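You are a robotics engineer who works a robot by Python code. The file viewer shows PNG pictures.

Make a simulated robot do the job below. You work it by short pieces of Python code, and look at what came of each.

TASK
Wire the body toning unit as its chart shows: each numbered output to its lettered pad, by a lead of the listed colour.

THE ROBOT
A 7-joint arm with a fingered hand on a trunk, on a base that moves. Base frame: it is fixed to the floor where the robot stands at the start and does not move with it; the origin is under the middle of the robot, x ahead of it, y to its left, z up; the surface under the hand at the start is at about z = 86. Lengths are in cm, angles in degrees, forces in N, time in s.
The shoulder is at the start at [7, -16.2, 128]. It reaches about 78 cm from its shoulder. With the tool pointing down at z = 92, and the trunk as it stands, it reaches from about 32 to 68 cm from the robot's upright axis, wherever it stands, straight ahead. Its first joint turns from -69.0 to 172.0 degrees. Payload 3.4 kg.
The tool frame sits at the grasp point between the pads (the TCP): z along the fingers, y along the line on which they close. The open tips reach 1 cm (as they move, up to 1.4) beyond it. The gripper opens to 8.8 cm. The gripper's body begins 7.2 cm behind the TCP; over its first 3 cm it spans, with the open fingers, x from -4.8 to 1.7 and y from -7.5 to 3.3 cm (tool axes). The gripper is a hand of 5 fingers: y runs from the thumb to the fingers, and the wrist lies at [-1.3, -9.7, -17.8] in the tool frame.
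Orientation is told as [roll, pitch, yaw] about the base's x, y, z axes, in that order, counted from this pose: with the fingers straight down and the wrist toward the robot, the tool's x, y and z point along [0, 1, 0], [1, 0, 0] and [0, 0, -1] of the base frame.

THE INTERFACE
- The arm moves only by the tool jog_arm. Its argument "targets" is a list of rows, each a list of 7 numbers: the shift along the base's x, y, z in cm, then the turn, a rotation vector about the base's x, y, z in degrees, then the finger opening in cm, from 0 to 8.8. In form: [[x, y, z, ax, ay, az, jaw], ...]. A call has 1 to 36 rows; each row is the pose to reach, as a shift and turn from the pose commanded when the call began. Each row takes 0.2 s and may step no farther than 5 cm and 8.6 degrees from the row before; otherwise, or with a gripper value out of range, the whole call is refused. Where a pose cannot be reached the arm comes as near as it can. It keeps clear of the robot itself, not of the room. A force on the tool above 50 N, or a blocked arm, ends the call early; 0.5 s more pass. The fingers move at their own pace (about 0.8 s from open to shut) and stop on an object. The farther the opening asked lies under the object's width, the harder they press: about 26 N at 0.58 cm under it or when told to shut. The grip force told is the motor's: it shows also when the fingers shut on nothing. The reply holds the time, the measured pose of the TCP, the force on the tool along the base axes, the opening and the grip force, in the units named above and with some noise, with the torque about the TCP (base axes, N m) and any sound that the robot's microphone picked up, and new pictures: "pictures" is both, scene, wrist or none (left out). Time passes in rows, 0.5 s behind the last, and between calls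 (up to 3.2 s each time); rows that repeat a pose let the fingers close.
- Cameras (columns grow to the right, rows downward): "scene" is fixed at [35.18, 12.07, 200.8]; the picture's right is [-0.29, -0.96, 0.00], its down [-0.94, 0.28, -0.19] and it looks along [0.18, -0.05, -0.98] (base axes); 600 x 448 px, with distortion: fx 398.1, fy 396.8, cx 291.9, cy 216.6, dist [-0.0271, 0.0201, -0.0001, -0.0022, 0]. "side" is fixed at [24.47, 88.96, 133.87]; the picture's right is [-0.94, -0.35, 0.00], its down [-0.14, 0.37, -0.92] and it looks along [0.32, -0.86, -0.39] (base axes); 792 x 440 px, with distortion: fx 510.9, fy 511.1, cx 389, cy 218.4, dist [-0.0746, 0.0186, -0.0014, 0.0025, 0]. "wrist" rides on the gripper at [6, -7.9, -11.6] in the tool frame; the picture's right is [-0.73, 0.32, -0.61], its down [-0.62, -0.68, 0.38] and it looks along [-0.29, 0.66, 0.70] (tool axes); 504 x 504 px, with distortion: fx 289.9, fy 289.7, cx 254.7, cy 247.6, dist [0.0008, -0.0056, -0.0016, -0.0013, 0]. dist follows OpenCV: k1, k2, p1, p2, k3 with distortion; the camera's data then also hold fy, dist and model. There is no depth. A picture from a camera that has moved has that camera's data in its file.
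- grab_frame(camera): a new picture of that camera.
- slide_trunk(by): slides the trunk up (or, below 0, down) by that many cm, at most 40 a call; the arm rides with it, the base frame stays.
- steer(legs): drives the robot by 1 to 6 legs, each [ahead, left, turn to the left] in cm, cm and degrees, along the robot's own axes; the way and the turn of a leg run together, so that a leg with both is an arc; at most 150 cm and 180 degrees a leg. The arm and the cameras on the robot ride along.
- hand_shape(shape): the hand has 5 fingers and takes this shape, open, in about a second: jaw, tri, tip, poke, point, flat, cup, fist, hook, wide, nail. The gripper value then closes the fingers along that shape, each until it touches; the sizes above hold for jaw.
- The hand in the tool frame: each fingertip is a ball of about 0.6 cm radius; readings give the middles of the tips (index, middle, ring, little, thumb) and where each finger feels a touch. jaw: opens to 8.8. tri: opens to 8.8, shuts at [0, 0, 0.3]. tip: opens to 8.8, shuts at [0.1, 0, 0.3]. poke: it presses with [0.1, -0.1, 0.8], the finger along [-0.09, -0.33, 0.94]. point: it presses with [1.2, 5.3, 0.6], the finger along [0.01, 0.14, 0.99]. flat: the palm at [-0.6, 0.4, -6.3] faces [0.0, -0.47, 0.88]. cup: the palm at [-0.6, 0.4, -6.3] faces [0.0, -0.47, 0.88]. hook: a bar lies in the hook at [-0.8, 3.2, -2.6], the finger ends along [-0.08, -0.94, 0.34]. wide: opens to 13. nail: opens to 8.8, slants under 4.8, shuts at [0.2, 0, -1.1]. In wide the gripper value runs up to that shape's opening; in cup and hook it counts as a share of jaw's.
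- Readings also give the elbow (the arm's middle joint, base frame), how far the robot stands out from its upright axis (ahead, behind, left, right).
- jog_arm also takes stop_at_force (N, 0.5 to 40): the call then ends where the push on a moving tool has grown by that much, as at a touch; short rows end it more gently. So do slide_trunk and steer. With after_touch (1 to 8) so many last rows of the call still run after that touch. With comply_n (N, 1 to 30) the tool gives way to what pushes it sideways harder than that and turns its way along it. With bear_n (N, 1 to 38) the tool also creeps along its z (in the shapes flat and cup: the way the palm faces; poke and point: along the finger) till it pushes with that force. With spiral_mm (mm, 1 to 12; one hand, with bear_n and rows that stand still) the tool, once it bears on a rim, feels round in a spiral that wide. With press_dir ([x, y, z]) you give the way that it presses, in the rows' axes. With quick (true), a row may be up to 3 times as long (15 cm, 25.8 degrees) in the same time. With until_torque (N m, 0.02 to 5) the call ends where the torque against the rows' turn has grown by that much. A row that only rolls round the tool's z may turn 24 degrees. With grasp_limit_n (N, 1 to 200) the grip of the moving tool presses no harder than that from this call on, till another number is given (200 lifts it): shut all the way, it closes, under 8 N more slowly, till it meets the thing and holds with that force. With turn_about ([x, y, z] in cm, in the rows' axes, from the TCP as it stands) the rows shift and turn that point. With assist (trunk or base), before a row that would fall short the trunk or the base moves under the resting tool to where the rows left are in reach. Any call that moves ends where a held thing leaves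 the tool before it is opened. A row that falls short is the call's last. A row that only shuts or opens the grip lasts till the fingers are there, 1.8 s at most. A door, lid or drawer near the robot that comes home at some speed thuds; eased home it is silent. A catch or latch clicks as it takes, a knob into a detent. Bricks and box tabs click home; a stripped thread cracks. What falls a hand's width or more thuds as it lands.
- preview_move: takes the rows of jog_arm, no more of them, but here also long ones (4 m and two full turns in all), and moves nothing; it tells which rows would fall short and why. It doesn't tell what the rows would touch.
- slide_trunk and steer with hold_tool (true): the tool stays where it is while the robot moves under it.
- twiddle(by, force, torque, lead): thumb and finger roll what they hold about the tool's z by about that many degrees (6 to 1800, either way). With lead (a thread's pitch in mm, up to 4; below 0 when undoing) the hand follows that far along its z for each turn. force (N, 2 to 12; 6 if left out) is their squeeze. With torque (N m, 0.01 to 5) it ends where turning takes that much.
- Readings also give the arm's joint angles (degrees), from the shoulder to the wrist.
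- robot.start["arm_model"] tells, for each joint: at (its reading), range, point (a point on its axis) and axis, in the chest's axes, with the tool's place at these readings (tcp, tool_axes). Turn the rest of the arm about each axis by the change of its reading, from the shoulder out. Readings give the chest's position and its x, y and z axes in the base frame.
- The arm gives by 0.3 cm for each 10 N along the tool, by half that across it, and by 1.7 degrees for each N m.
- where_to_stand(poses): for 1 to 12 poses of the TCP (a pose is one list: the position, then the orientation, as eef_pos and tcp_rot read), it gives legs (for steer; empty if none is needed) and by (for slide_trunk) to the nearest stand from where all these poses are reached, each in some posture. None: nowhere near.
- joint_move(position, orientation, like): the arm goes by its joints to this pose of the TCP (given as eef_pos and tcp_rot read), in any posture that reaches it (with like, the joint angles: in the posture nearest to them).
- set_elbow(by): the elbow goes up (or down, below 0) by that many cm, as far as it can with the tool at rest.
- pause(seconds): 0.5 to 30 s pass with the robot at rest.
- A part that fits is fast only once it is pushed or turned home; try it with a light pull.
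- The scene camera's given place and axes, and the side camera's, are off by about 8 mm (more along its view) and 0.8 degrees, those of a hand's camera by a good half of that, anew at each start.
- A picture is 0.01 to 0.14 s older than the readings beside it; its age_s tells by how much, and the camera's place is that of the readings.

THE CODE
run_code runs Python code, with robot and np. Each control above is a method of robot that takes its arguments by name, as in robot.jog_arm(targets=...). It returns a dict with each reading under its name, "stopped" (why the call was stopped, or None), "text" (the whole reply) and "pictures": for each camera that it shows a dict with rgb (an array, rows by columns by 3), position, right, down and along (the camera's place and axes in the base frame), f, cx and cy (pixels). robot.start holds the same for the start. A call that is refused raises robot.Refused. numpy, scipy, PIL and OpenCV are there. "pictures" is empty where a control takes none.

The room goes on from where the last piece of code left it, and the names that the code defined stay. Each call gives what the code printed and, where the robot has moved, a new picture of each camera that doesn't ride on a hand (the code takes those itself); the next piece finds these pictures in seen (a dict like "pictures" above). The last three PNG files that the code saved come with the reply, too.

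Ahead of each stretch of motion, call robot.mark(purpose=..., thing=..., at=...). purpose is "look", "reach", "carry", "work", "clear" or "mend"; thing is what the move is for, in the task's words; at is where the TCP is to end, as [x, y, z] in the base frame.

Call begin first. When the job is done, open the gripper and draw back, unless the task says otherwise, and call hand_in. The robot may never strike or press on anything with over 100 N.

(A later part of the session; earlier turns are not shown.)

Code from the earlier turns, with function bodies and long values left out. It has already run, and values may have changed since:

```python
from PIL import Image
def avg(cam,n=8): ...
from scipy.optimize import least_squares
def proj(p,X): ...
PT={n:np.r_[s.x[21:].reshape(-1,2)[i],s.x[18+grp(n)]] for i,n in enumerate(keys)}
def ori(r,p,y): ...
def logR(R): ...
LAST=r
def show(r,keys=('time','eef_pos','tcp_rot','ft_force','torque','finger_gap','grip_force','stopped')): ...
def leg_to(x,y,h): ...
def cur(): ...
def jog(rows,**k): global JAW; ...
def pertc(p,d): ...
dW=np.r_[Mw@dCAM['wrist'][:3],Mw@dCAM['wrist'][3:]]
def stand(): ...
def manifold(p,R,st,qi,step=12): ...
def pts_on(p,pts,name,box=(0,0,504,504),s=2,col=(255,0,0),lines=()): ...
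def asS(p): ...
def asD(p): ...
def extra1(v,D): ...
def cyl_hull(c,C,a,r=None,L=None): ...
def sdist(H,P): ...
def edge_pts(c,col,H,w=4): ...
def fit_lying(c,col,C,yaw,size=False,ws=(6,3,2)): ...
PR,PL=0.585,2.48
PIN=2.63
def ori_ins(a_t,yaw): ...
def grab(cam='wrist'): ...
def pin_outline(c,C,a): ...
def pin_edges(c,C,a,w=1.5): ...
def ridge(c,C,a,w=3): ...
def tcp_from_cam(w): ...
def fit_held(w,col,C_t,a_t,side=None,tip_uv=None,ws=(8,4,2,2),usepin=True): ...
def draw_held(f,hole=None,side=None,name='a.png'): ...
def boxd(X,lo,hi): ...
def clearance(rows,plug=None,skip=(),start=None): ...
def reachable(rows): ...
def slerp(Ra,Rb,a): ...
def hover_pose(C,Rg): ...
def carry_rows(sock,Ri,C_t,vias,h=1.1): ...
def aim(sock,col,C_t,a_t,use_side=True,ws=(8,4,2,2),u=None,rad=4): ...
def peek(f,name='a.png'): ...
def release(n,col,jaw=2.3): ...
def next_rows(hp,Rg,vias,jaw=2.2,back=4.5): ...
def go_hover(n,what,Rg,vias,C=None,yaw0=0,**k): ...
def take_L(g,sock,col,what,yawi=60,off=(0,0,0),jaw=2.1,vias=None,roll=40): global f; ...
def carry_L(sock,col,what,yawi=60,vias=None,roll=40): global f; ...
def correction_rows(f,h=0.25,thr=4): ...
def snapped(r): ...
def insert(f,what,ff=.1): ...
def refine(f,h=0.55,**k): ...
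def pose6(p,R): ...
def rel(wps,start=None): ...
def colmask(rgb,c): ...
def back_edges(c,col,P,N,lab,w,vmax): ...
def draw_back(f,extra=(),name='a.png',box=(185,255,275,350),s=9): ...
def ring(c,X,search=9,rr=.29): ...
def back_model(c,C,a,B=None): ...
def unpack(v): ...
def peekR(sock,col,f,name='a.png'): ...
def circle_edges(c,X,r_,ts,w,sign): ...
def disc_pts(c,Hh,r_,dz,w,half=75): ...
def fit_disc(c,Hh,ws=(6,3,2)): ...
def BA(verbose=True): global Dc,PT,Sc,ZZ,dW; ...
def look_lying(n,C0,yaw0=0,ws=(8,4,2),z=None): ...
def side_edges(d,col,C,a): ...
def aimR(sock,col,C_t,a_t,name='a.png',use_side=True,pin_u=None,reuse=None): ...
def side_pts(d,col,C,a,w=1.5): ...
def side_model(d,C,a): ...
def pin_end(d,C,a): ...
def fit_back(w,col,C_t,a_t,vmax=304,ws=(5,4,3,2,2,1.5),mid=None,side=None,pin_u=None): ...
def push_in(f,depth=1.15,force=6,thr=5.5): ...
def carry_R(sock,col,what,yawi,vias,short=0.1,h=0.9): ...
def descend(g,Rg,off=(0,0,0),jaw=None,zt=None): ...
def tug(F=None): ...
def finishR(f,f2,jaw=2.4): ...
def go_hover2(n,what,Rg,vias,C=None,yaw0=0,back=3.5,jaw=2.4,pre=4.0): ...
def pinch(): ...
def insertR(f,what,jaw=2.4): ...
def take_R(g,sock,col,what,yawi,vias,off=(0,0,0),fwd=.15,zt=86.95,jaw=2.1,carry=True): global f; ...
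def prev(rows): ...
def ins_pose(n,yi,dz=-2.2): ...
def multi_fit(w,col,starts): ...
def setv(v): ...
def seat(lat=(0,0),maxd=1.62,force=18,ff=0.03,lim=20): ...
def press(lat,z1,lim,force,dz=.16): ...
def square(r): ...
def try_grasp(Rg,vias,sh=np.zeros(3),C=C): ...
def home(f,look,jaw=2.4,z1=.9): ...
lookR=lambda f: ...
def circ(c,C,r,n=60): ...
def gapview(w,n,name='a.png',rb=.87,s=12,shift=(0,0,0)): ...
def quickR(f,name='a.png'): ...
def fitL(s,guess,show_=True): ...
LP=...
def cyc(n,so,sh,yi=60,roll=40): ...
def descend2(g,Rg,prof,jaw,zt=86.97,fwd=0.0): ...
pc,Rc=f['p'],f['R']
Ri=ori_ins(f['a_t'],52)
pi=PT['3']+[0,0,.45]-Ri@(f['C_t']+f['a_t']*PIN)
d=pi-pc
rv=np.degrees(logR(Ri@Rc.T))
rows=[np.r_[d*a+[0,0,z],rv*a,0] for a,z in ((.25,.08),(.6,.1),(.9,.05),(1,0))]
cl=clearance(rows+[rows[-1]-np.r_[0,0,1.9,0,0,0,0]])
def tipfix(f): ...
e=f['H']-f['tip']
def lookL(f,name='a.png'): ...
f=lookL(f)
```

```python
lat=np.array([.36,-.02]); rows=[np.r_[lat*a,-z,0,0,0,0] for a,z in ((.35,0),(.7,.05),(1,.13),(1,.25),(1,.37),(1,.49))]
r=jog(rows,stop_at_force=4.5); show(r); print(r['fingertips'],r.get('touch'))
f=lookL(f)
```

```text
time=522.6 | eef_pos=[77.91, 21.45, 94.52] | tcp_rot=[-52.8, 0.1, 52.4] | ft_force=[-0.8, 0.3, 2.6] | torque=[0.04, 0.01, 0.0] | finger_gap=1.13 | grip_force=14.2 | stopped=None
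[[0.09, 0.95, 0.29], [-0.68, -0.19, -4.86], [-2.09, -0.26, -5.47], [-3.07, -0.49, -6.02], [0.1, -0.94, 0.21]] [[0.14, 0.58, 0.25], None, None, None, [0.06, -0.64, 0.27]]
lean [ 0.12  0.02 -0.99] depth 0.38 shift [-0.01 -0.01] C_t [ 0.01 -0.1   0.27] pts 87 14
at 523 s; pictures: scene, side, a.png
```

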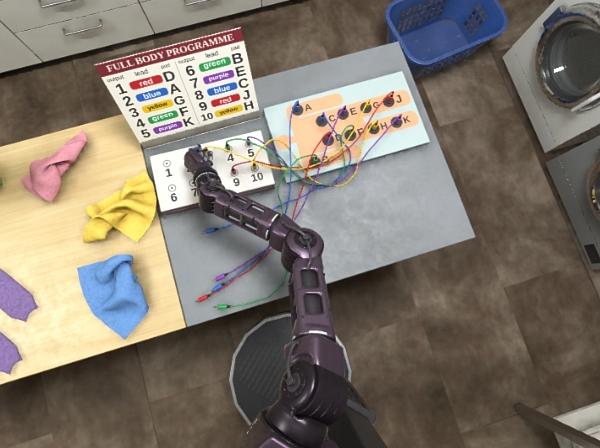

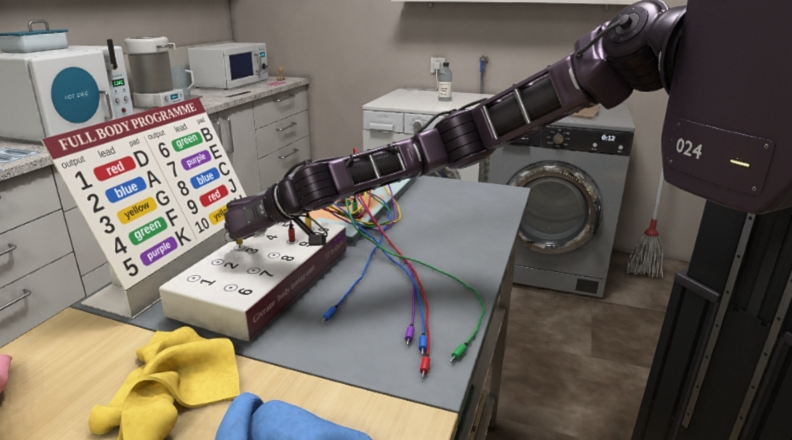

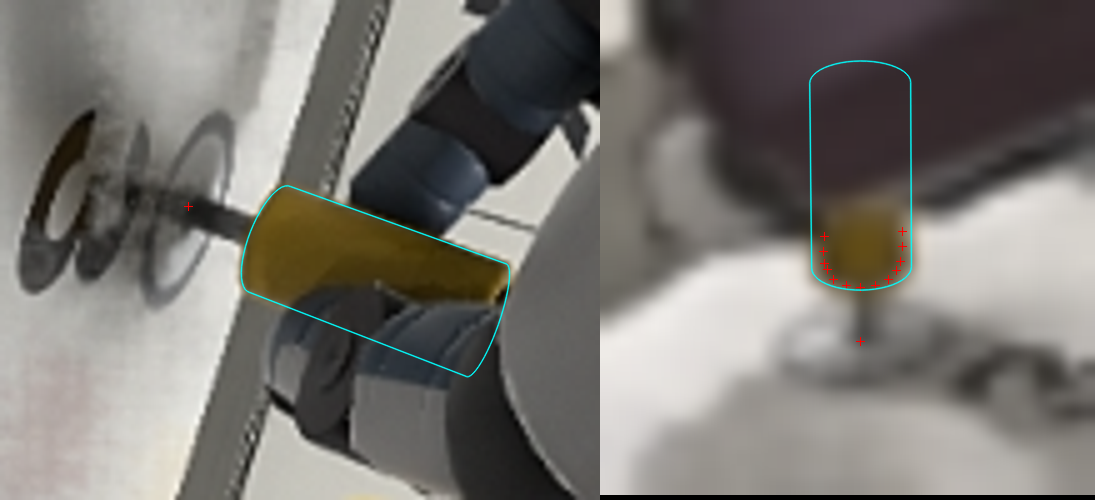

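```python
lat=np.array([.25,.03]); rows=[np.r_[lat*a,-z,0,0,0,0] for a,z in ((.5,0),(1,.06),(1,.2),(1,.34),(1,.48),(1,.62))]
r=jog(rows,stop_at_force=7); show(r); print(r['fingertips'],r.get('heard'))
f=lookL(f)
```

```text
time=524.1 | eef_pos=[78.23, 21.43, 94.1] | tcp_rot=[-53.0, -0.1, 52.4] | ft_force=[-1.2, 0.2, 7.6] | torque=[0.04, -0.03, -0.04] | finger_gap=1.11 | grip_force=14.2 | stopped=None
[[0.09, 0.95, 0.29], [-0.68, -0.19, -4.86], [-2.09, -0.26, -5.47], [-3.07, -0.49, -6.02], [-0.09, -1.06, 0.21]] None
lean [ 0.09 -0.02 -1.  ] depth 0.87 shift [0.01 0.05] C_t [-0.07 -0.08  0.22] pts 88 14
at 524 s; pictures: scene, side, a.png
```

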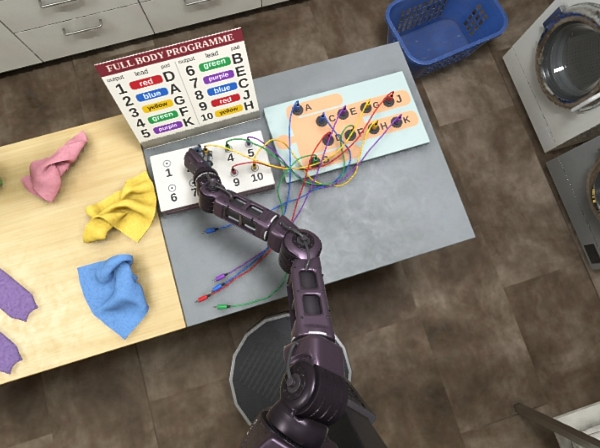

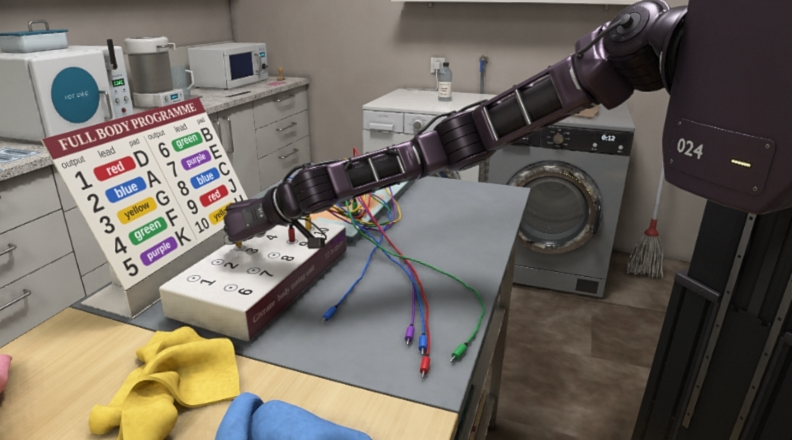

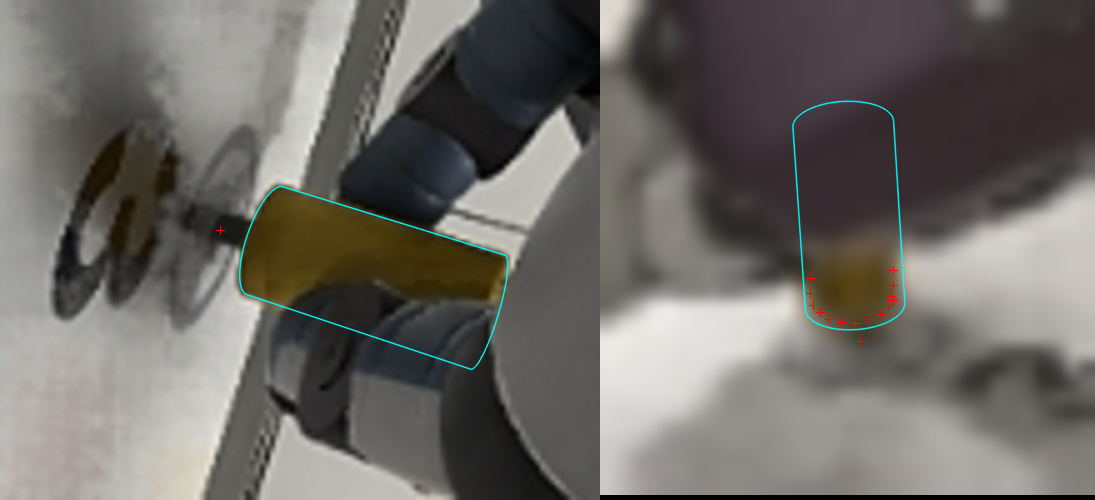

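```python
r=press((.04,-.02),1.05,21,13,.16)
if snapped(r) and tug(): release('3','Y',2.3)
f=lookL(f)
```

```text
time=526.2 | eef_pos=[78.07, 21.41, 93.37] | tcp_rot=[-53.1, -0.2, 52.4] | ft_force=[-1.8, 0.4, 16.6] | torque=[0.05, 0.02, -0.01] | finger_gap=0.96 | grip_force=20.8 | stopped=None
heard snap [0.13, 0.91, 0.22] [0.01, -0.99, 0.18]
pull [-0.16, -0.66, -1.98] rise 0.46 None
time=528.6 | eef_pos=[78.24, 21.41, 93.88] | tcp_rot=[-52.9, 0.3, 52.4] | ft_force=[0.0, 0.0, 1.1] | torque=[0.02, 0.0, -0.01] | finger_gap=2.42 | grip_force=0.1 | stopped=None
lean [-0.02  0.02 -1.  ] depth 1.29 shift [-0.03 -0.02] C_t [ 0.23 -0.12  0.34] pts 133 16
at 529 s; pictures: scene, side, a.png
```

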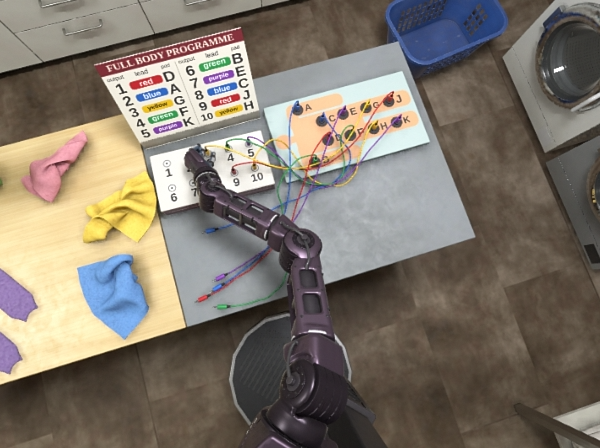

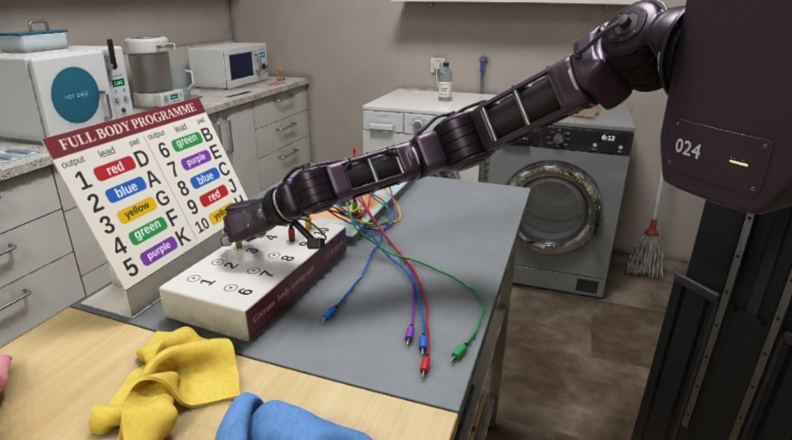

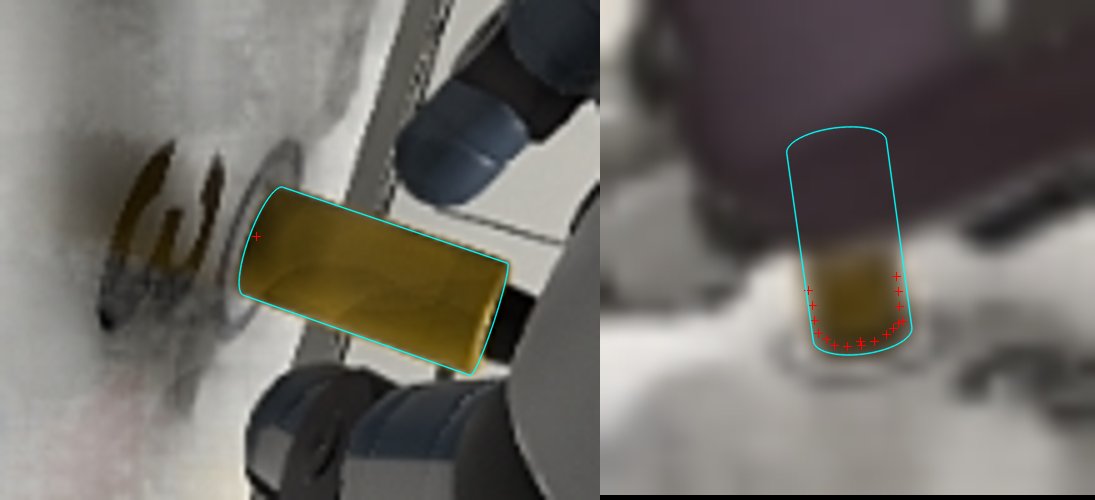

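```python
s=asS(avg('scene',6))
LP.update(fitL(s,{n:(LP[n][0],LP[n][1]) for n in ['B1L','P2L','B2L','R2L','G2L']}))
C,yw=LP['B1L']
g=go_hover2('B1L','blue lead plug for output 8',ori(40,0,yw),[((68,26,100),.2),((59,25,98),.65)],C=C,yaw0=yw,jaw=2.1,pre=3)
```

```text
B1L [57.5  27.18 86.63] -4.1 24
P2L [43.66 27.87 86.63] 7.7 27
B2L [41.11 29.4  86.63] 13.1 22
R2L [39.37 34.11 86.63] 9.0 27
G2L [35.57 29.52 86.63] -15.2 27
17 {}
time=533.0 | eef_pos=[56.78, 25.72, 89.33] | tcp_rot=[39.7, 0.0, -4.1] | ft_force=[-0.2, 0.6, -0.5] | torque=[-0.01, 0.0, 0.01] | finger_gap=1.88 | grip_force=0.0 | stopped=None
[-12.4, 32.0, 9.7, 104.6, 25.8, -43.3, 63.5] [25.67, -2.46, 102.29] None
B1L at [57.5  27.   86.63] yaw -1.7 inliers 89 expected [57.5  27.18 86.63]
at 533 s; pictures: scene, side, b.png, a.png
```

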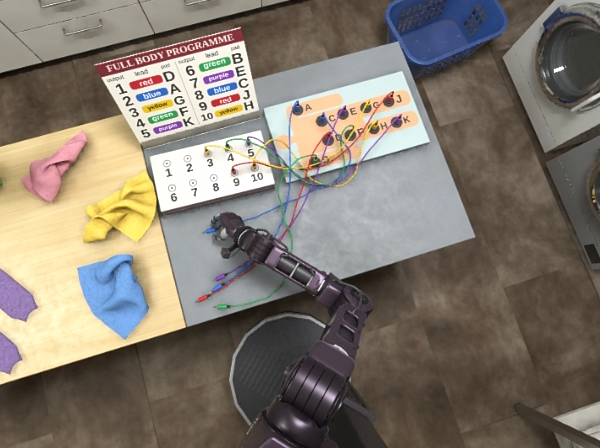

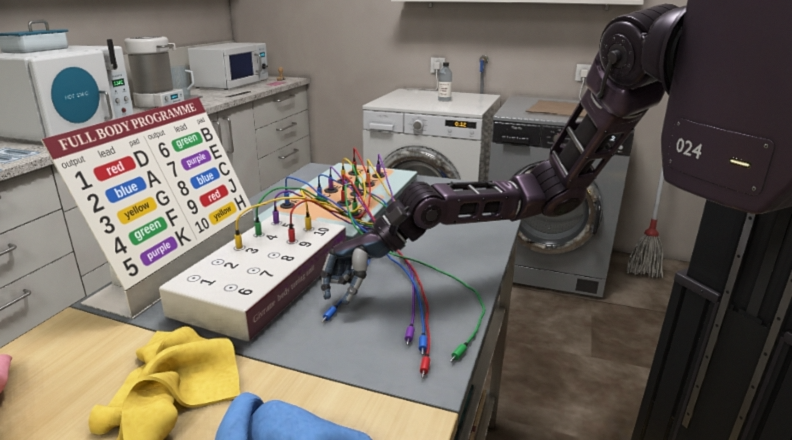

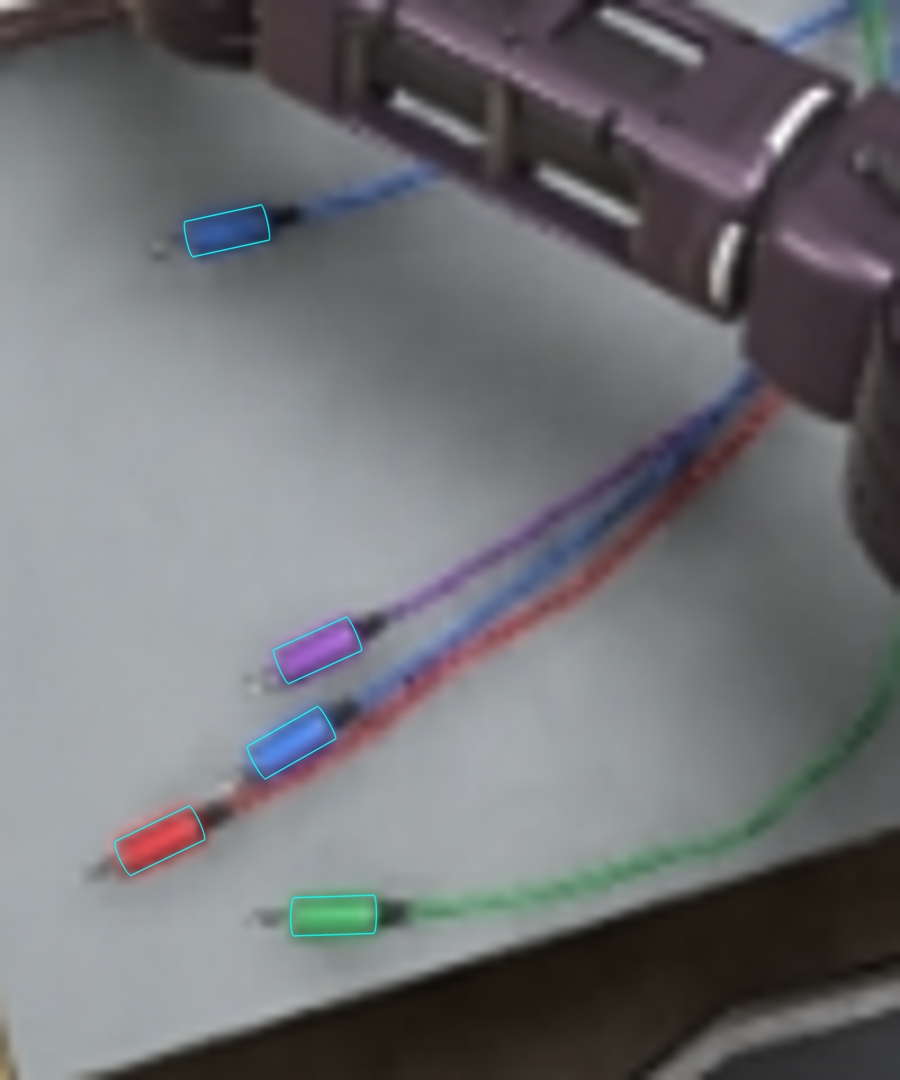

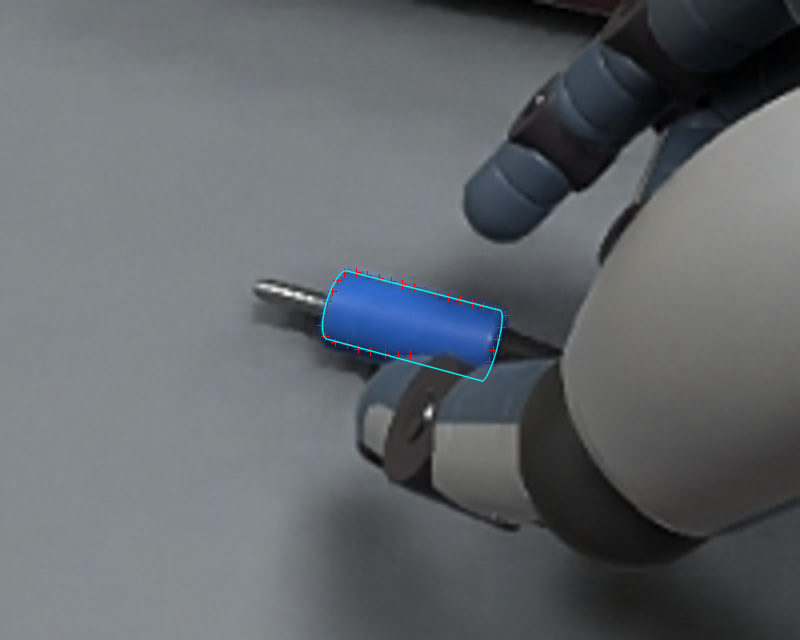

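```python
LIM=14; p0=g['C']
take_L(g,'8','B','blue lead plug for output 8',yawi=50,jaw=2.1,vias=[(p0+[0,-.6,3],0),(p0+[1,-4.5,8.5],.18),([63,22.5,99.5],.62)])
print(LAST['fingertips'],LAST['grip_force'])
```

```text
time=535.4 | eef_pos=[57.76, 26.9, 87.16] | tcp_rot=[40.0, 0.2, -1.9] | ft_force=[-0.4, 0.0, 0.5] | torque=[0.01, 0.01, -0.01] | finger_gap=1.88 | grip_force=0.0 | stopped=None
touch [None, None, None, None, [-0.39, -1.87, 1.05]] None
time=536.9 | eef_pos=[57.77, 26.9, 87.14] | tcp_rot=[40.0, 0.2, -1.9] | ft_force=[-0.8, -0.4, 0.8] | torque=[-0.02, 0.01, 0.04] | finger_gap=0.68 | grip_force=6.3 | stopped=None
touch [[0.09, 0.65, 0.35], None, None, None, [0.01, -0.56, 0.37]] [0.13 0.99 0.4 ] [ 0.08 -0.99  0.33]
18 {'unit': (1.2, 14, 21)}
time=541.0 | eef_pos=[70.71, 21.91, 96.09] | tcp_rot=[-50.9, 0.1, 50.0] | ft_force=[-0.1, 0.4, -0.3] | torque=[0.01, 0.04, 0.02] | finger_gap=0.75 | grip_force=6.3 | stopped=None
[23.5, 53.4, -32.5, 90.4, -0.1, -61.0, 11.2] None
{'a': array([-0.05,  0.13, -0.99]), 'C_t': array([ 0.04, -0.03,  0.34]), 'a_t': array([0.85, 0.07, 0.53]), 'n': 53} ridge 90 camshift [-0.08 -0.06 -0.15] 
  err wrist-only [ 0.36 -0.51 -0.98] err [ 0.15 -0.47 -0.92]
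[[0.13, 0.95, 0.29], [-0.68, -0.21, -4.95], [-2.05, -0.36, -5.54], [-3.16, -0.53, -5.87], [0.08, -0.99, 0.33]] 6.3
at 542 s; pictures: scene, side, a.png
```

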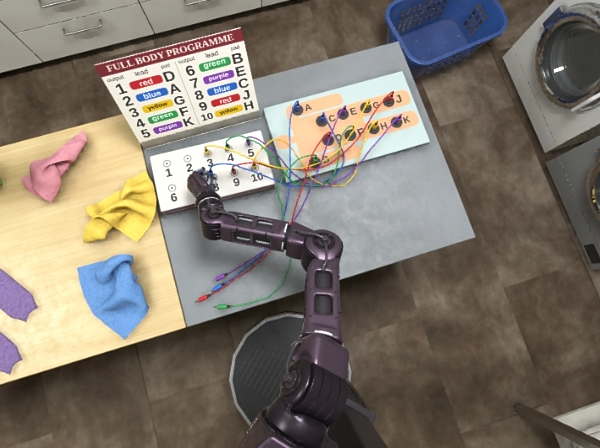

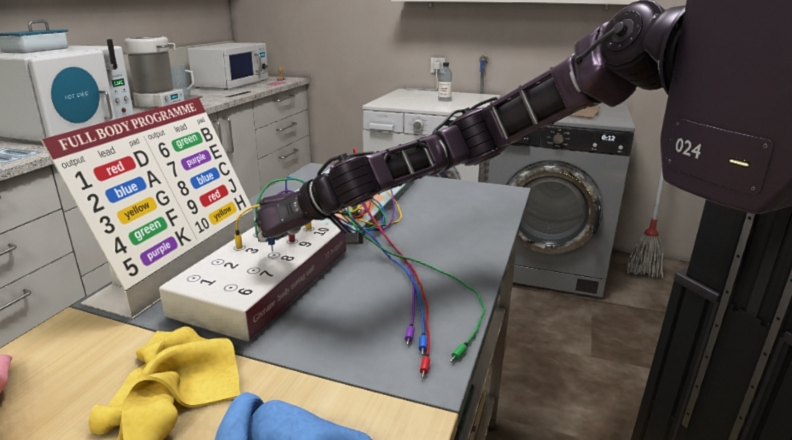

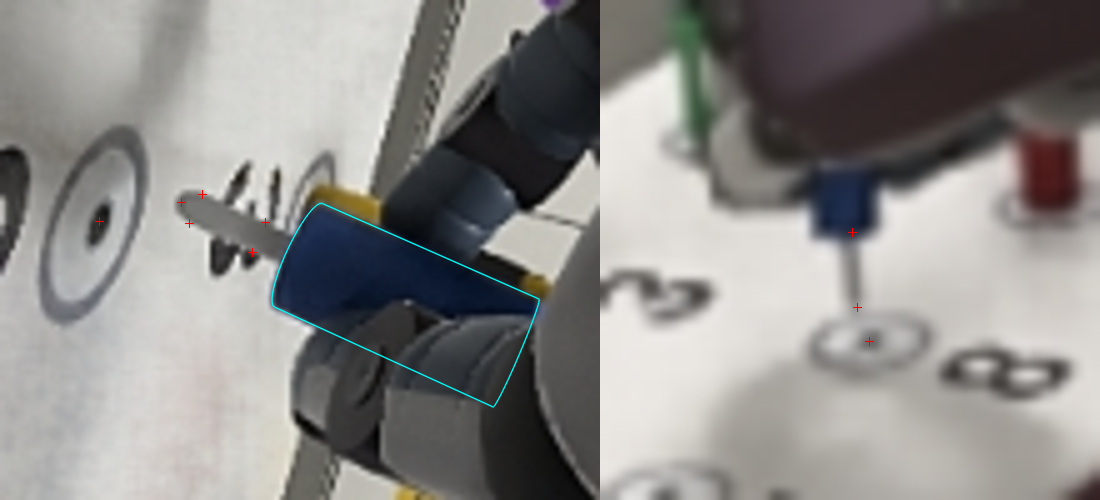

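```python
def recentre(f,yaw,h=.42):
    pc,Rc=f['p'],f['R']; Ri=ori_ins(f['a_t'],yaw); tip_t=Rc.T@(f['tip']-pc)
    d=f['H']+[0,0,h]-Ri@tip_t-pc; rv=np.degrees(logR(Ri@Rc.T)); n=max(2,int(np.ceil(np.linalg.norm(rv)/5))); print('move',d.round(2),rv.round(1))
    A=list(np.arange(1,n+1)/(n+.35))+[1]; rows=[np.r_[d[:2]*a,d[2]*(a*a if d[2]<0 else a**.5),rv*a,0] for a in A]
    cl=clearance(rows+[rows[-1]-np.r_[0,0,1.9,0,0,0,0]]); print(cl)
    if not(reachable(rows) and np.linalg.norm(d)<2.5 and all(v[0]>.2 for v in cl.values())): print('NOT MOVED'); return f
    r=jog(rows); show(r); print(r['fingertips'][0],r['fingertips'][4])
    return tipfix(aim(f['sock'],f['col'],f['C_t'],f['a_t'],ws=(5,3,2,2)))
robot.mark(purpose='work',thing='blue lead plug into output 8',at=(PT['8']+[0,0,1.4]).round(1).tolist())
f=tipfix(aim('8','B',f['C_t'],f['a_t'],ws=(5,3,2,2)))
f=recentre(f,57)
```

```text
{'a': array([-0.08,  0.14, -0.99]), 'C_t': array([ 0.05, -0.03,  0.35]), 'a_t': array([0.86, 0.06, 0.51]), 'n': 52} ridge 90 camshift [-0.08 -0.05 -0.15] 
  err wrist-only [ 0.39 -0.52 -0.99] err [ 0.2  -0.49 -0.94]
  tipfix 0.08 ERR [ 0.12 -0.48 -0.91]
move [-0.14 -0.11 -0.51] [-7.7 -5.1  7.3]
{'unit': (0.8, 4, 0)}
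time=543.0 | eef_pos=[70.45, 21.64, 95.34] | tcp_rot=[-59.7, 3.3, 57.0] | ft_force=[0.6, -0.8, -0.5] | torque=[0.02, -0.01, -0.02] | finger_gap=0.72 | grip_force=6.7 | stopped=None
[0.1, 1.02, 0.36] [0.08, -0.99, 0.33]
{'a': array([ 0.03,  0.01, -1.  ]), 'C_t': array([ 0.04, -0.04,  0.35]), 'a_t': array([0.85, 0.08, 0.52]), 'n': 61} ridge 89 camshift [-0.04 -0.02 -0.13] 
  err wrist-only [ 0.18  0.04 -0.37] err [ 0.1   0.04 -0.36]
  tipfix 0.03 ERR [ 0.07  0.05 -0.35]
at 545 s; pictures: scene, side, a.png
```

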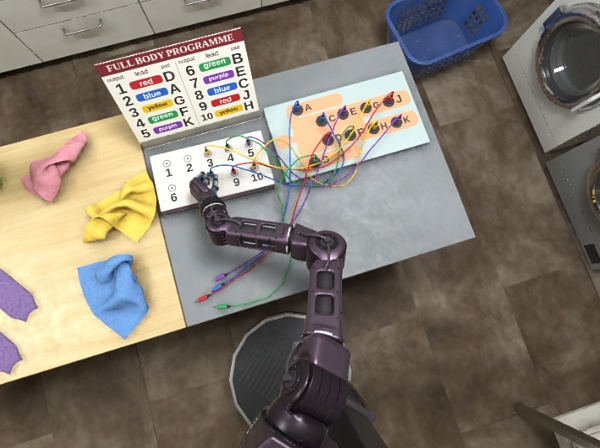

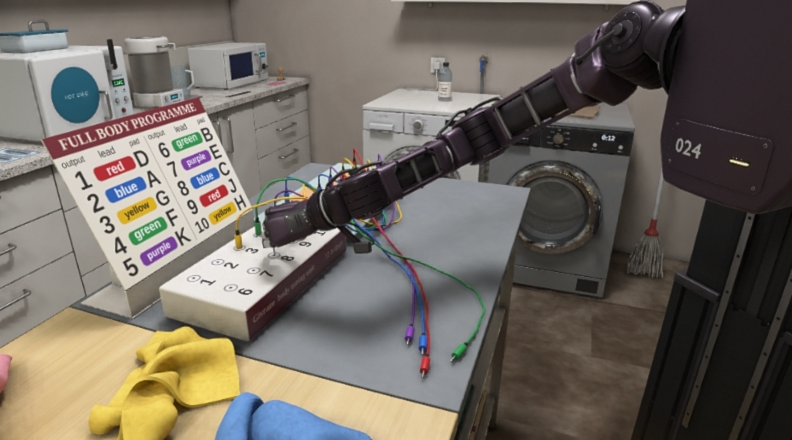

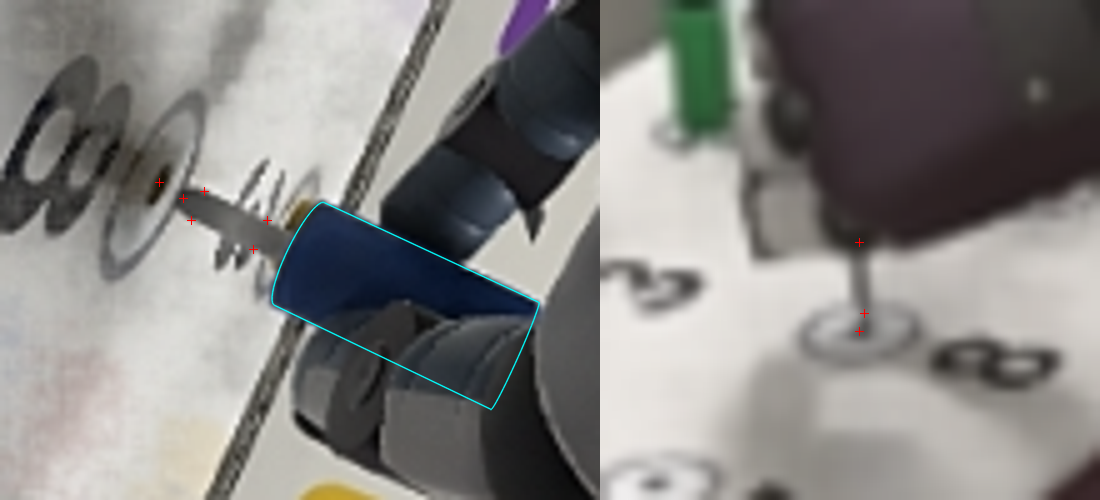

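```python
r,dep=push_in(f,depth=1.1,force=4.5,thr=30); print(r['fingertips']); f=lookL(f)
```

```text
time=548.7 | eef_pos=[70.63, 21.68, 94.27] | tcp_rot=[-59.7, 3.1, 56.9] | ft_force=[-0.5, 0.0, 2.7] | torque=[-0.01, -0.07, 0.03] | finger_gap=0.73 | grip_force=14.1 | stopped=None
depth by arm 0.72 None
[[0.09, 0.9, 0.31], [-0.68, -0.21, -4.95], [-2.05, -0.36, -5.54], [-3.16, -0.53, -5.87], [0.08, -0.96, 0.26]]
lean [-0.01 -0.   -1.  ] depth 0.68 shift [-0.02 -0.02] C_t [-0.06 -0.02  0.38] pts 76 0
at 549 s; pictures: scene, side, a.png
```

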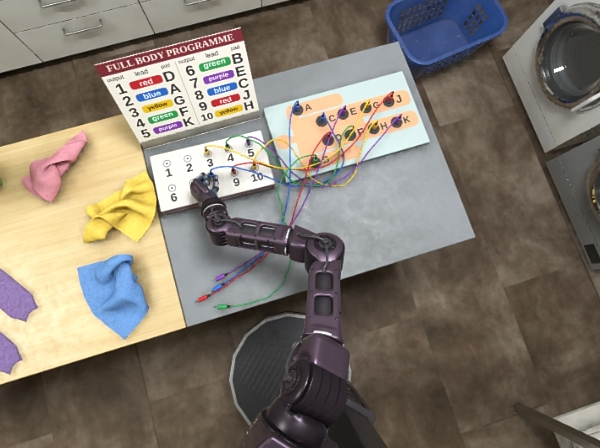

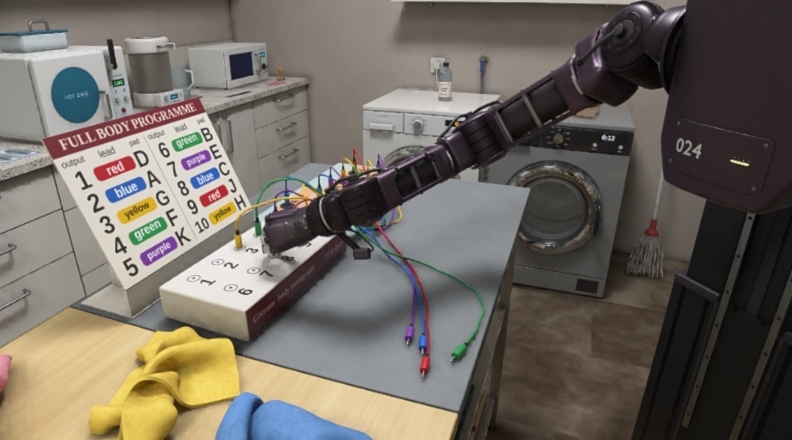

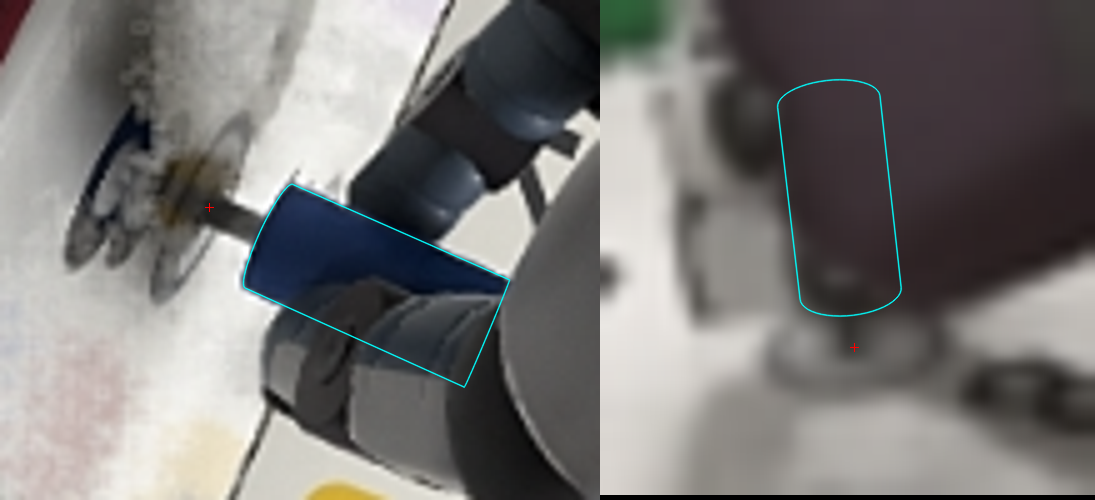

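```python
R=cur()[1]; h=np.r_[R[:2,2],0]; h/=np.linalg.norm(h)
r=press(h[:2]*.05,1.5,21,16,.16)
if snapped(r) and tug(): release('8','B',2.3)
f=lookL(f)
```

```text
time=551.1 | eef_pos=[70.61, 21.79, 93.36] | tcp_rot=[-60.1, 2.7, 56.9] | ft_force=[-0.5, 0.5, 13.9] | torque=[0.01, -0.08, -0.02] | finger_gap=0.66 | grip_force=21.2 | stopped=None
heard snap [0.11, 1.06, 0.28] [0.04, -0.91, 0.16]
pull [-0.52, -0.2, -0.88] rise 0.38 None
time=553.9 | eef_pos=[70.77, 21.72, 93.91] | tcp_rot=[-59.7, 3.2, 56.9] | ft_force=[-0.7, -0.6, 0.2] | torque=[-0.03, -0.03, 0.0] | finger_gap=2.37 | grip_force=0.1 | stopped=None
lean [ 0.09  0.01 -1.  ] depth 1.35 shift [-0.02 -0.1 ] C_t [ 0.28 -0.19  0.29] pts 132 0
at 554 s; pictures: scene, side, a.png
```

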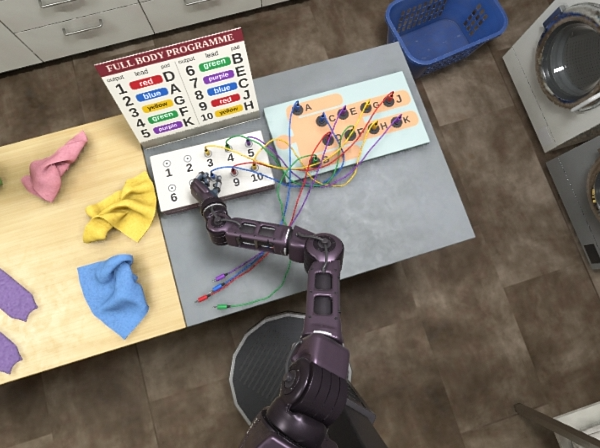

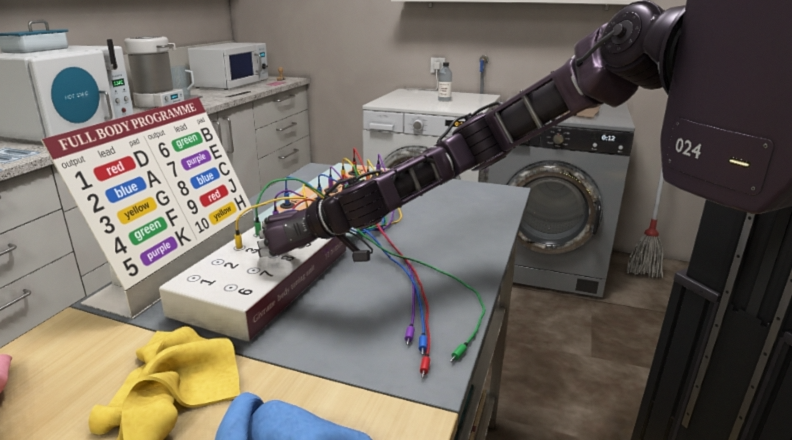

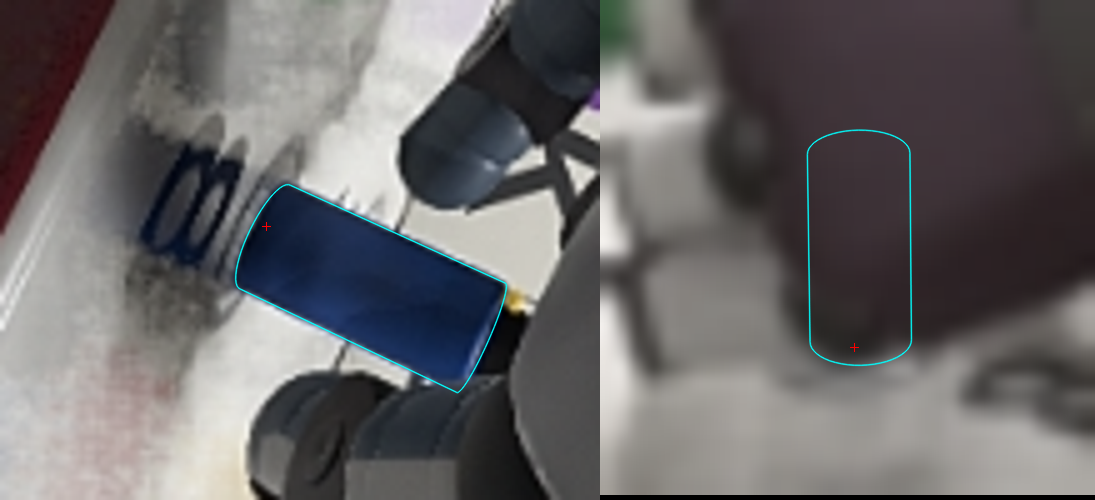

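```python
s=asS(avg('scene',6))
LP.update(fitL(s,{n:(LP[n][0],LP[n][1]) for n in ['P2L','B2L','R2L','G2L']}))
C,yw=LP['P2L']
g=go_hover2('P2L','purple lead plug for output 7',ori(39,0,yw),[((60,27,99),.22),((50,26,97),.65)],C=C,yaw0=yw,jaw=2.1,pre=2.5)
pts_on(g['w'],[],'c.png',(60,200,360,440),3);
```

```text
P2L [43.66 27.88 86.63] 8.1 27
B2L [41.1  29.4  86.63] 12.9 24
R2L [39.37 34.12 86.63] 9.1 27
G2L [35.56 29.53 86.63] -15.7 27
18 {}
time=557.9 | eef_pos=[43.07, 25.95, 89.49] | tcp_rot=[39.3, -0.2, 8.0] | ft_force=[0.3, -0.1, 0.2] | torque=[0.0, 0.01, -0.01] | finger_gap=2.18 | grip_force=0.0 | stopped=None
[-32.2, 31.8, 6.4, 124.5, 20.7, -39.4, 65.6] [19.4, -8.23, 104.77] None
P2L at [43.63 27.97 86.63] yaw 10.4 inliers 99 expected [43.66 27.88 86.63]
at 558 s; pictures: scene, side, b.png, a.png, c.png
```

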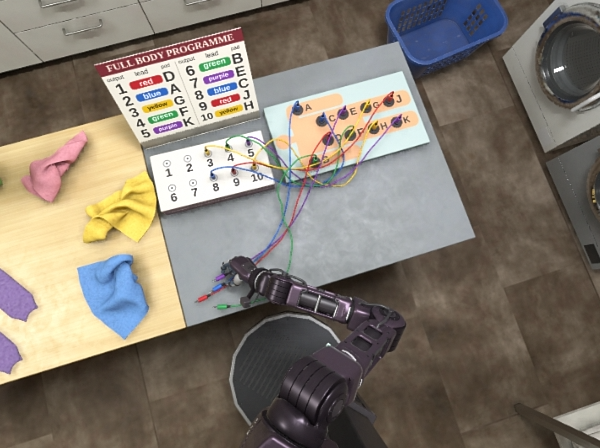

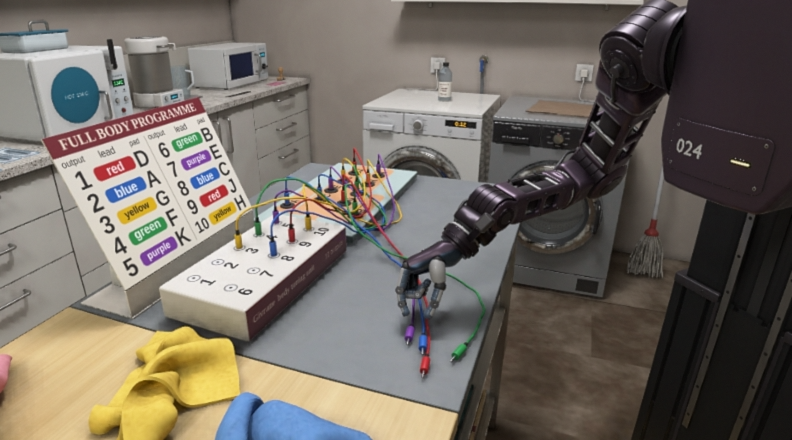

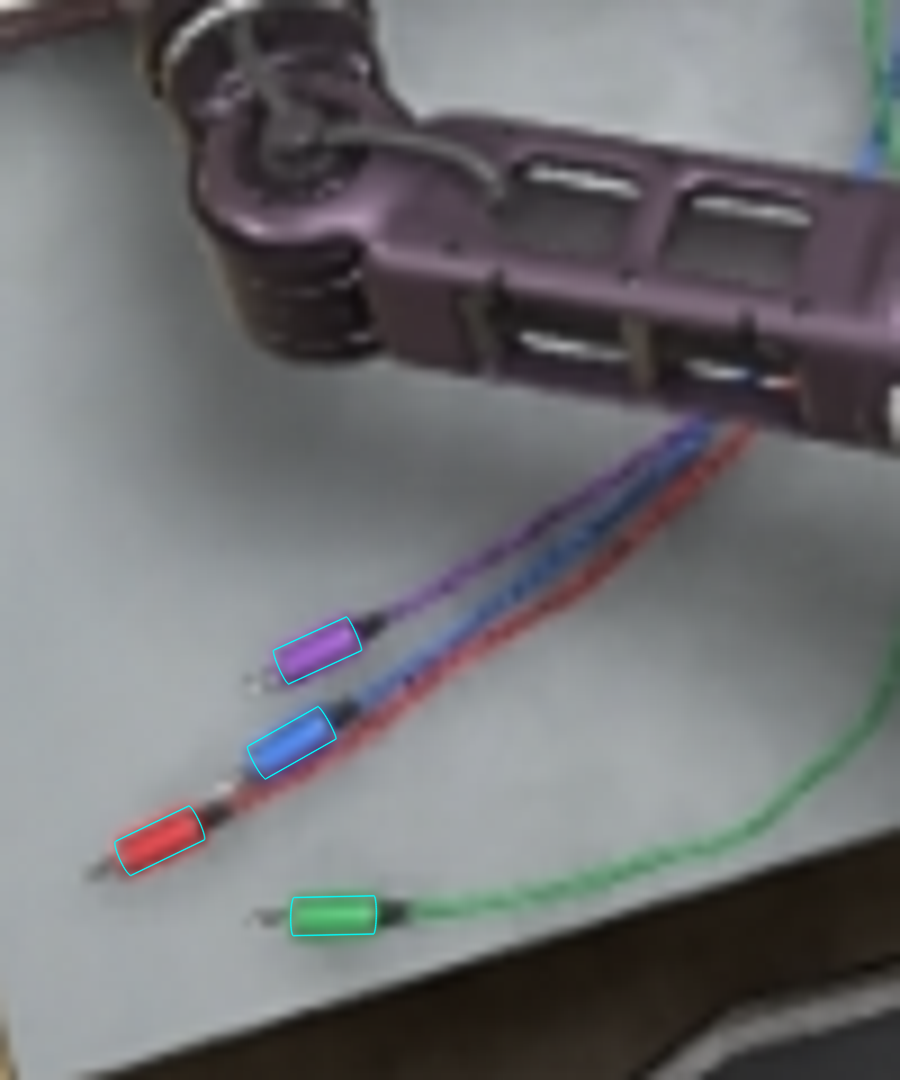

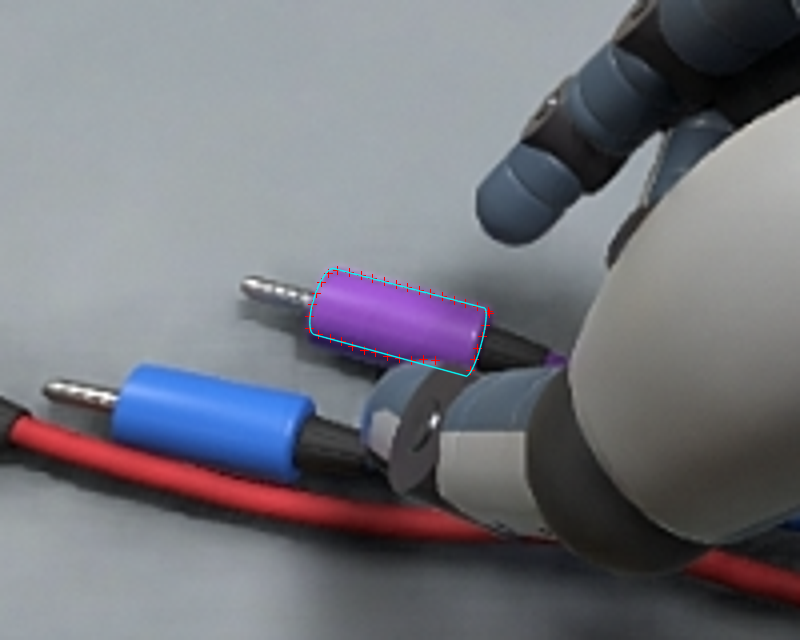

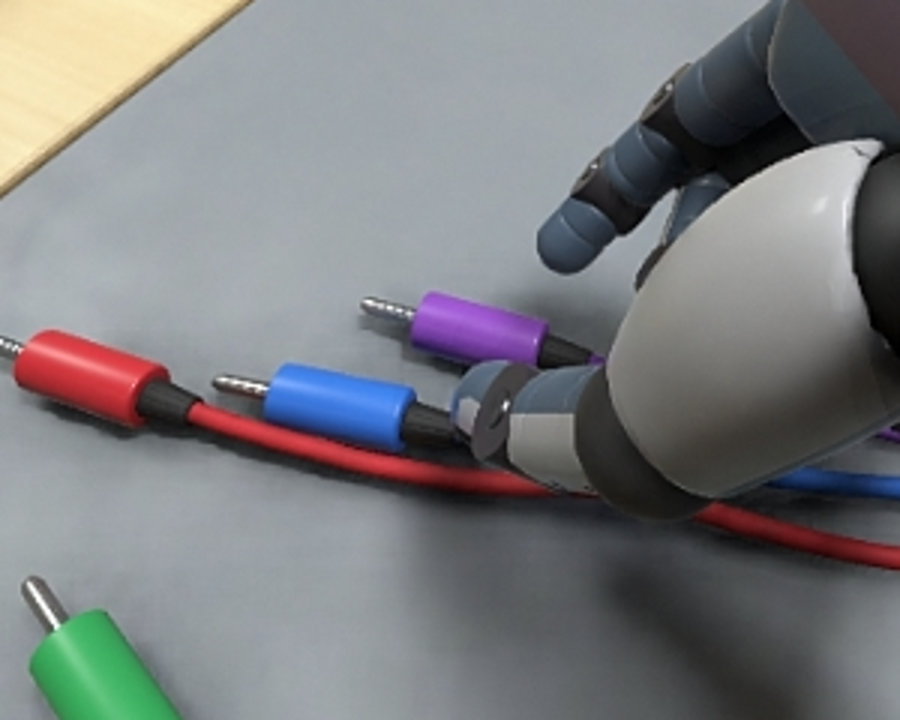

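```python
g['yaw']=9.5; Rg=ori(39,0,g['yaw'])
r=descend2(g,Rg,[(.55,.12),(.3,.22),(.12,.3),(0,.32),(-.08,.32)],1.65)
pts_on(grab(),[],'b.png',(140,220,340,380),4)
if abs(r['eef_pos'][2]-86.97)<.2 and pinch():
    p0=cur()[0]
    carry_L('7','P','purple lead plug for output 7',56,[(p0+[.3,-.4,2.3],0),(p0+[5,-3,7.5],.15),([61,26.5,99.5],.6)],39)
    print(LAST['fingertips'],LAST['grip_force'])
```

```text
time=560.7 | eef_pos=[44.24, 27.9, 86.99] | tcp_rot=[39.0, 0.2, 9.6] | ft_force=[0.1, -0.4, 1.9] | torque=[-0.01, 0.02, 0.02] | finger_gap=1.51 | grip_force=0.1 | stopped=stopped in row 9: the force on the tool changed by as much as was asked; the commanded pose now lies on the row's line, as far along as the tool got
touch [None, None, None, None, [-0.44, -1.58, 0.91]] None
time=562.0 | eef_pos=[44.27, 27.92, 86.97] | tcp_rot=[39.0, 0.2, 9.6] | ft_force=[-1.0, 1.2, 1.5] | torque=[-0.05, 0.01, 0.01] | finger_gap=0.75 | grip_force=5.9 | stopped=None
touch [[0.1, 0.6, 0.3], None, None, None, [0.02, -0.77, 0.46]] [0.09 1.02 0.3 ] [ 0.03 -1.07  0.32]
18 {'unit': (1.2, 14, 21)}
time=566.1 | eef_pos=[70.91, 27.85, 96.24] | tcp_rot=[-52.2, 0.1, 56.4] | ft_force=[0.1, -0.2, -0.3] | torque=[0.02, -0.01, -0.01] | finger_gap=0.83 | grip_force=6.8 | stopped=None
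[31.3, 48.4, -38.9, 86.3, -0.9, -58.5, 7.5] None
{'a': array([-0.02,  0.08, -1.  ]), 'C_t': array([-0.08, -0.07,  0.34]), 'a_t': array([0.82, 0.05, 0.57]), 'n': 50} ridge 93 camshift [-0.02  0.12 -0.06] 
  err wrist-only [ 0.02 -0.28 -1.27] err [-0.05 -0.28 -1.24]
[[0.09, 1.02, 0.3], [-0.66, -0.08, -4.9], [-2.05, -0.35, -5.49], [-3.12, -0.38, -5.83], [0.08, -1.11, 0.27]] 6.8
at 566 s; pictures: scene, side, b.png, a.png
```

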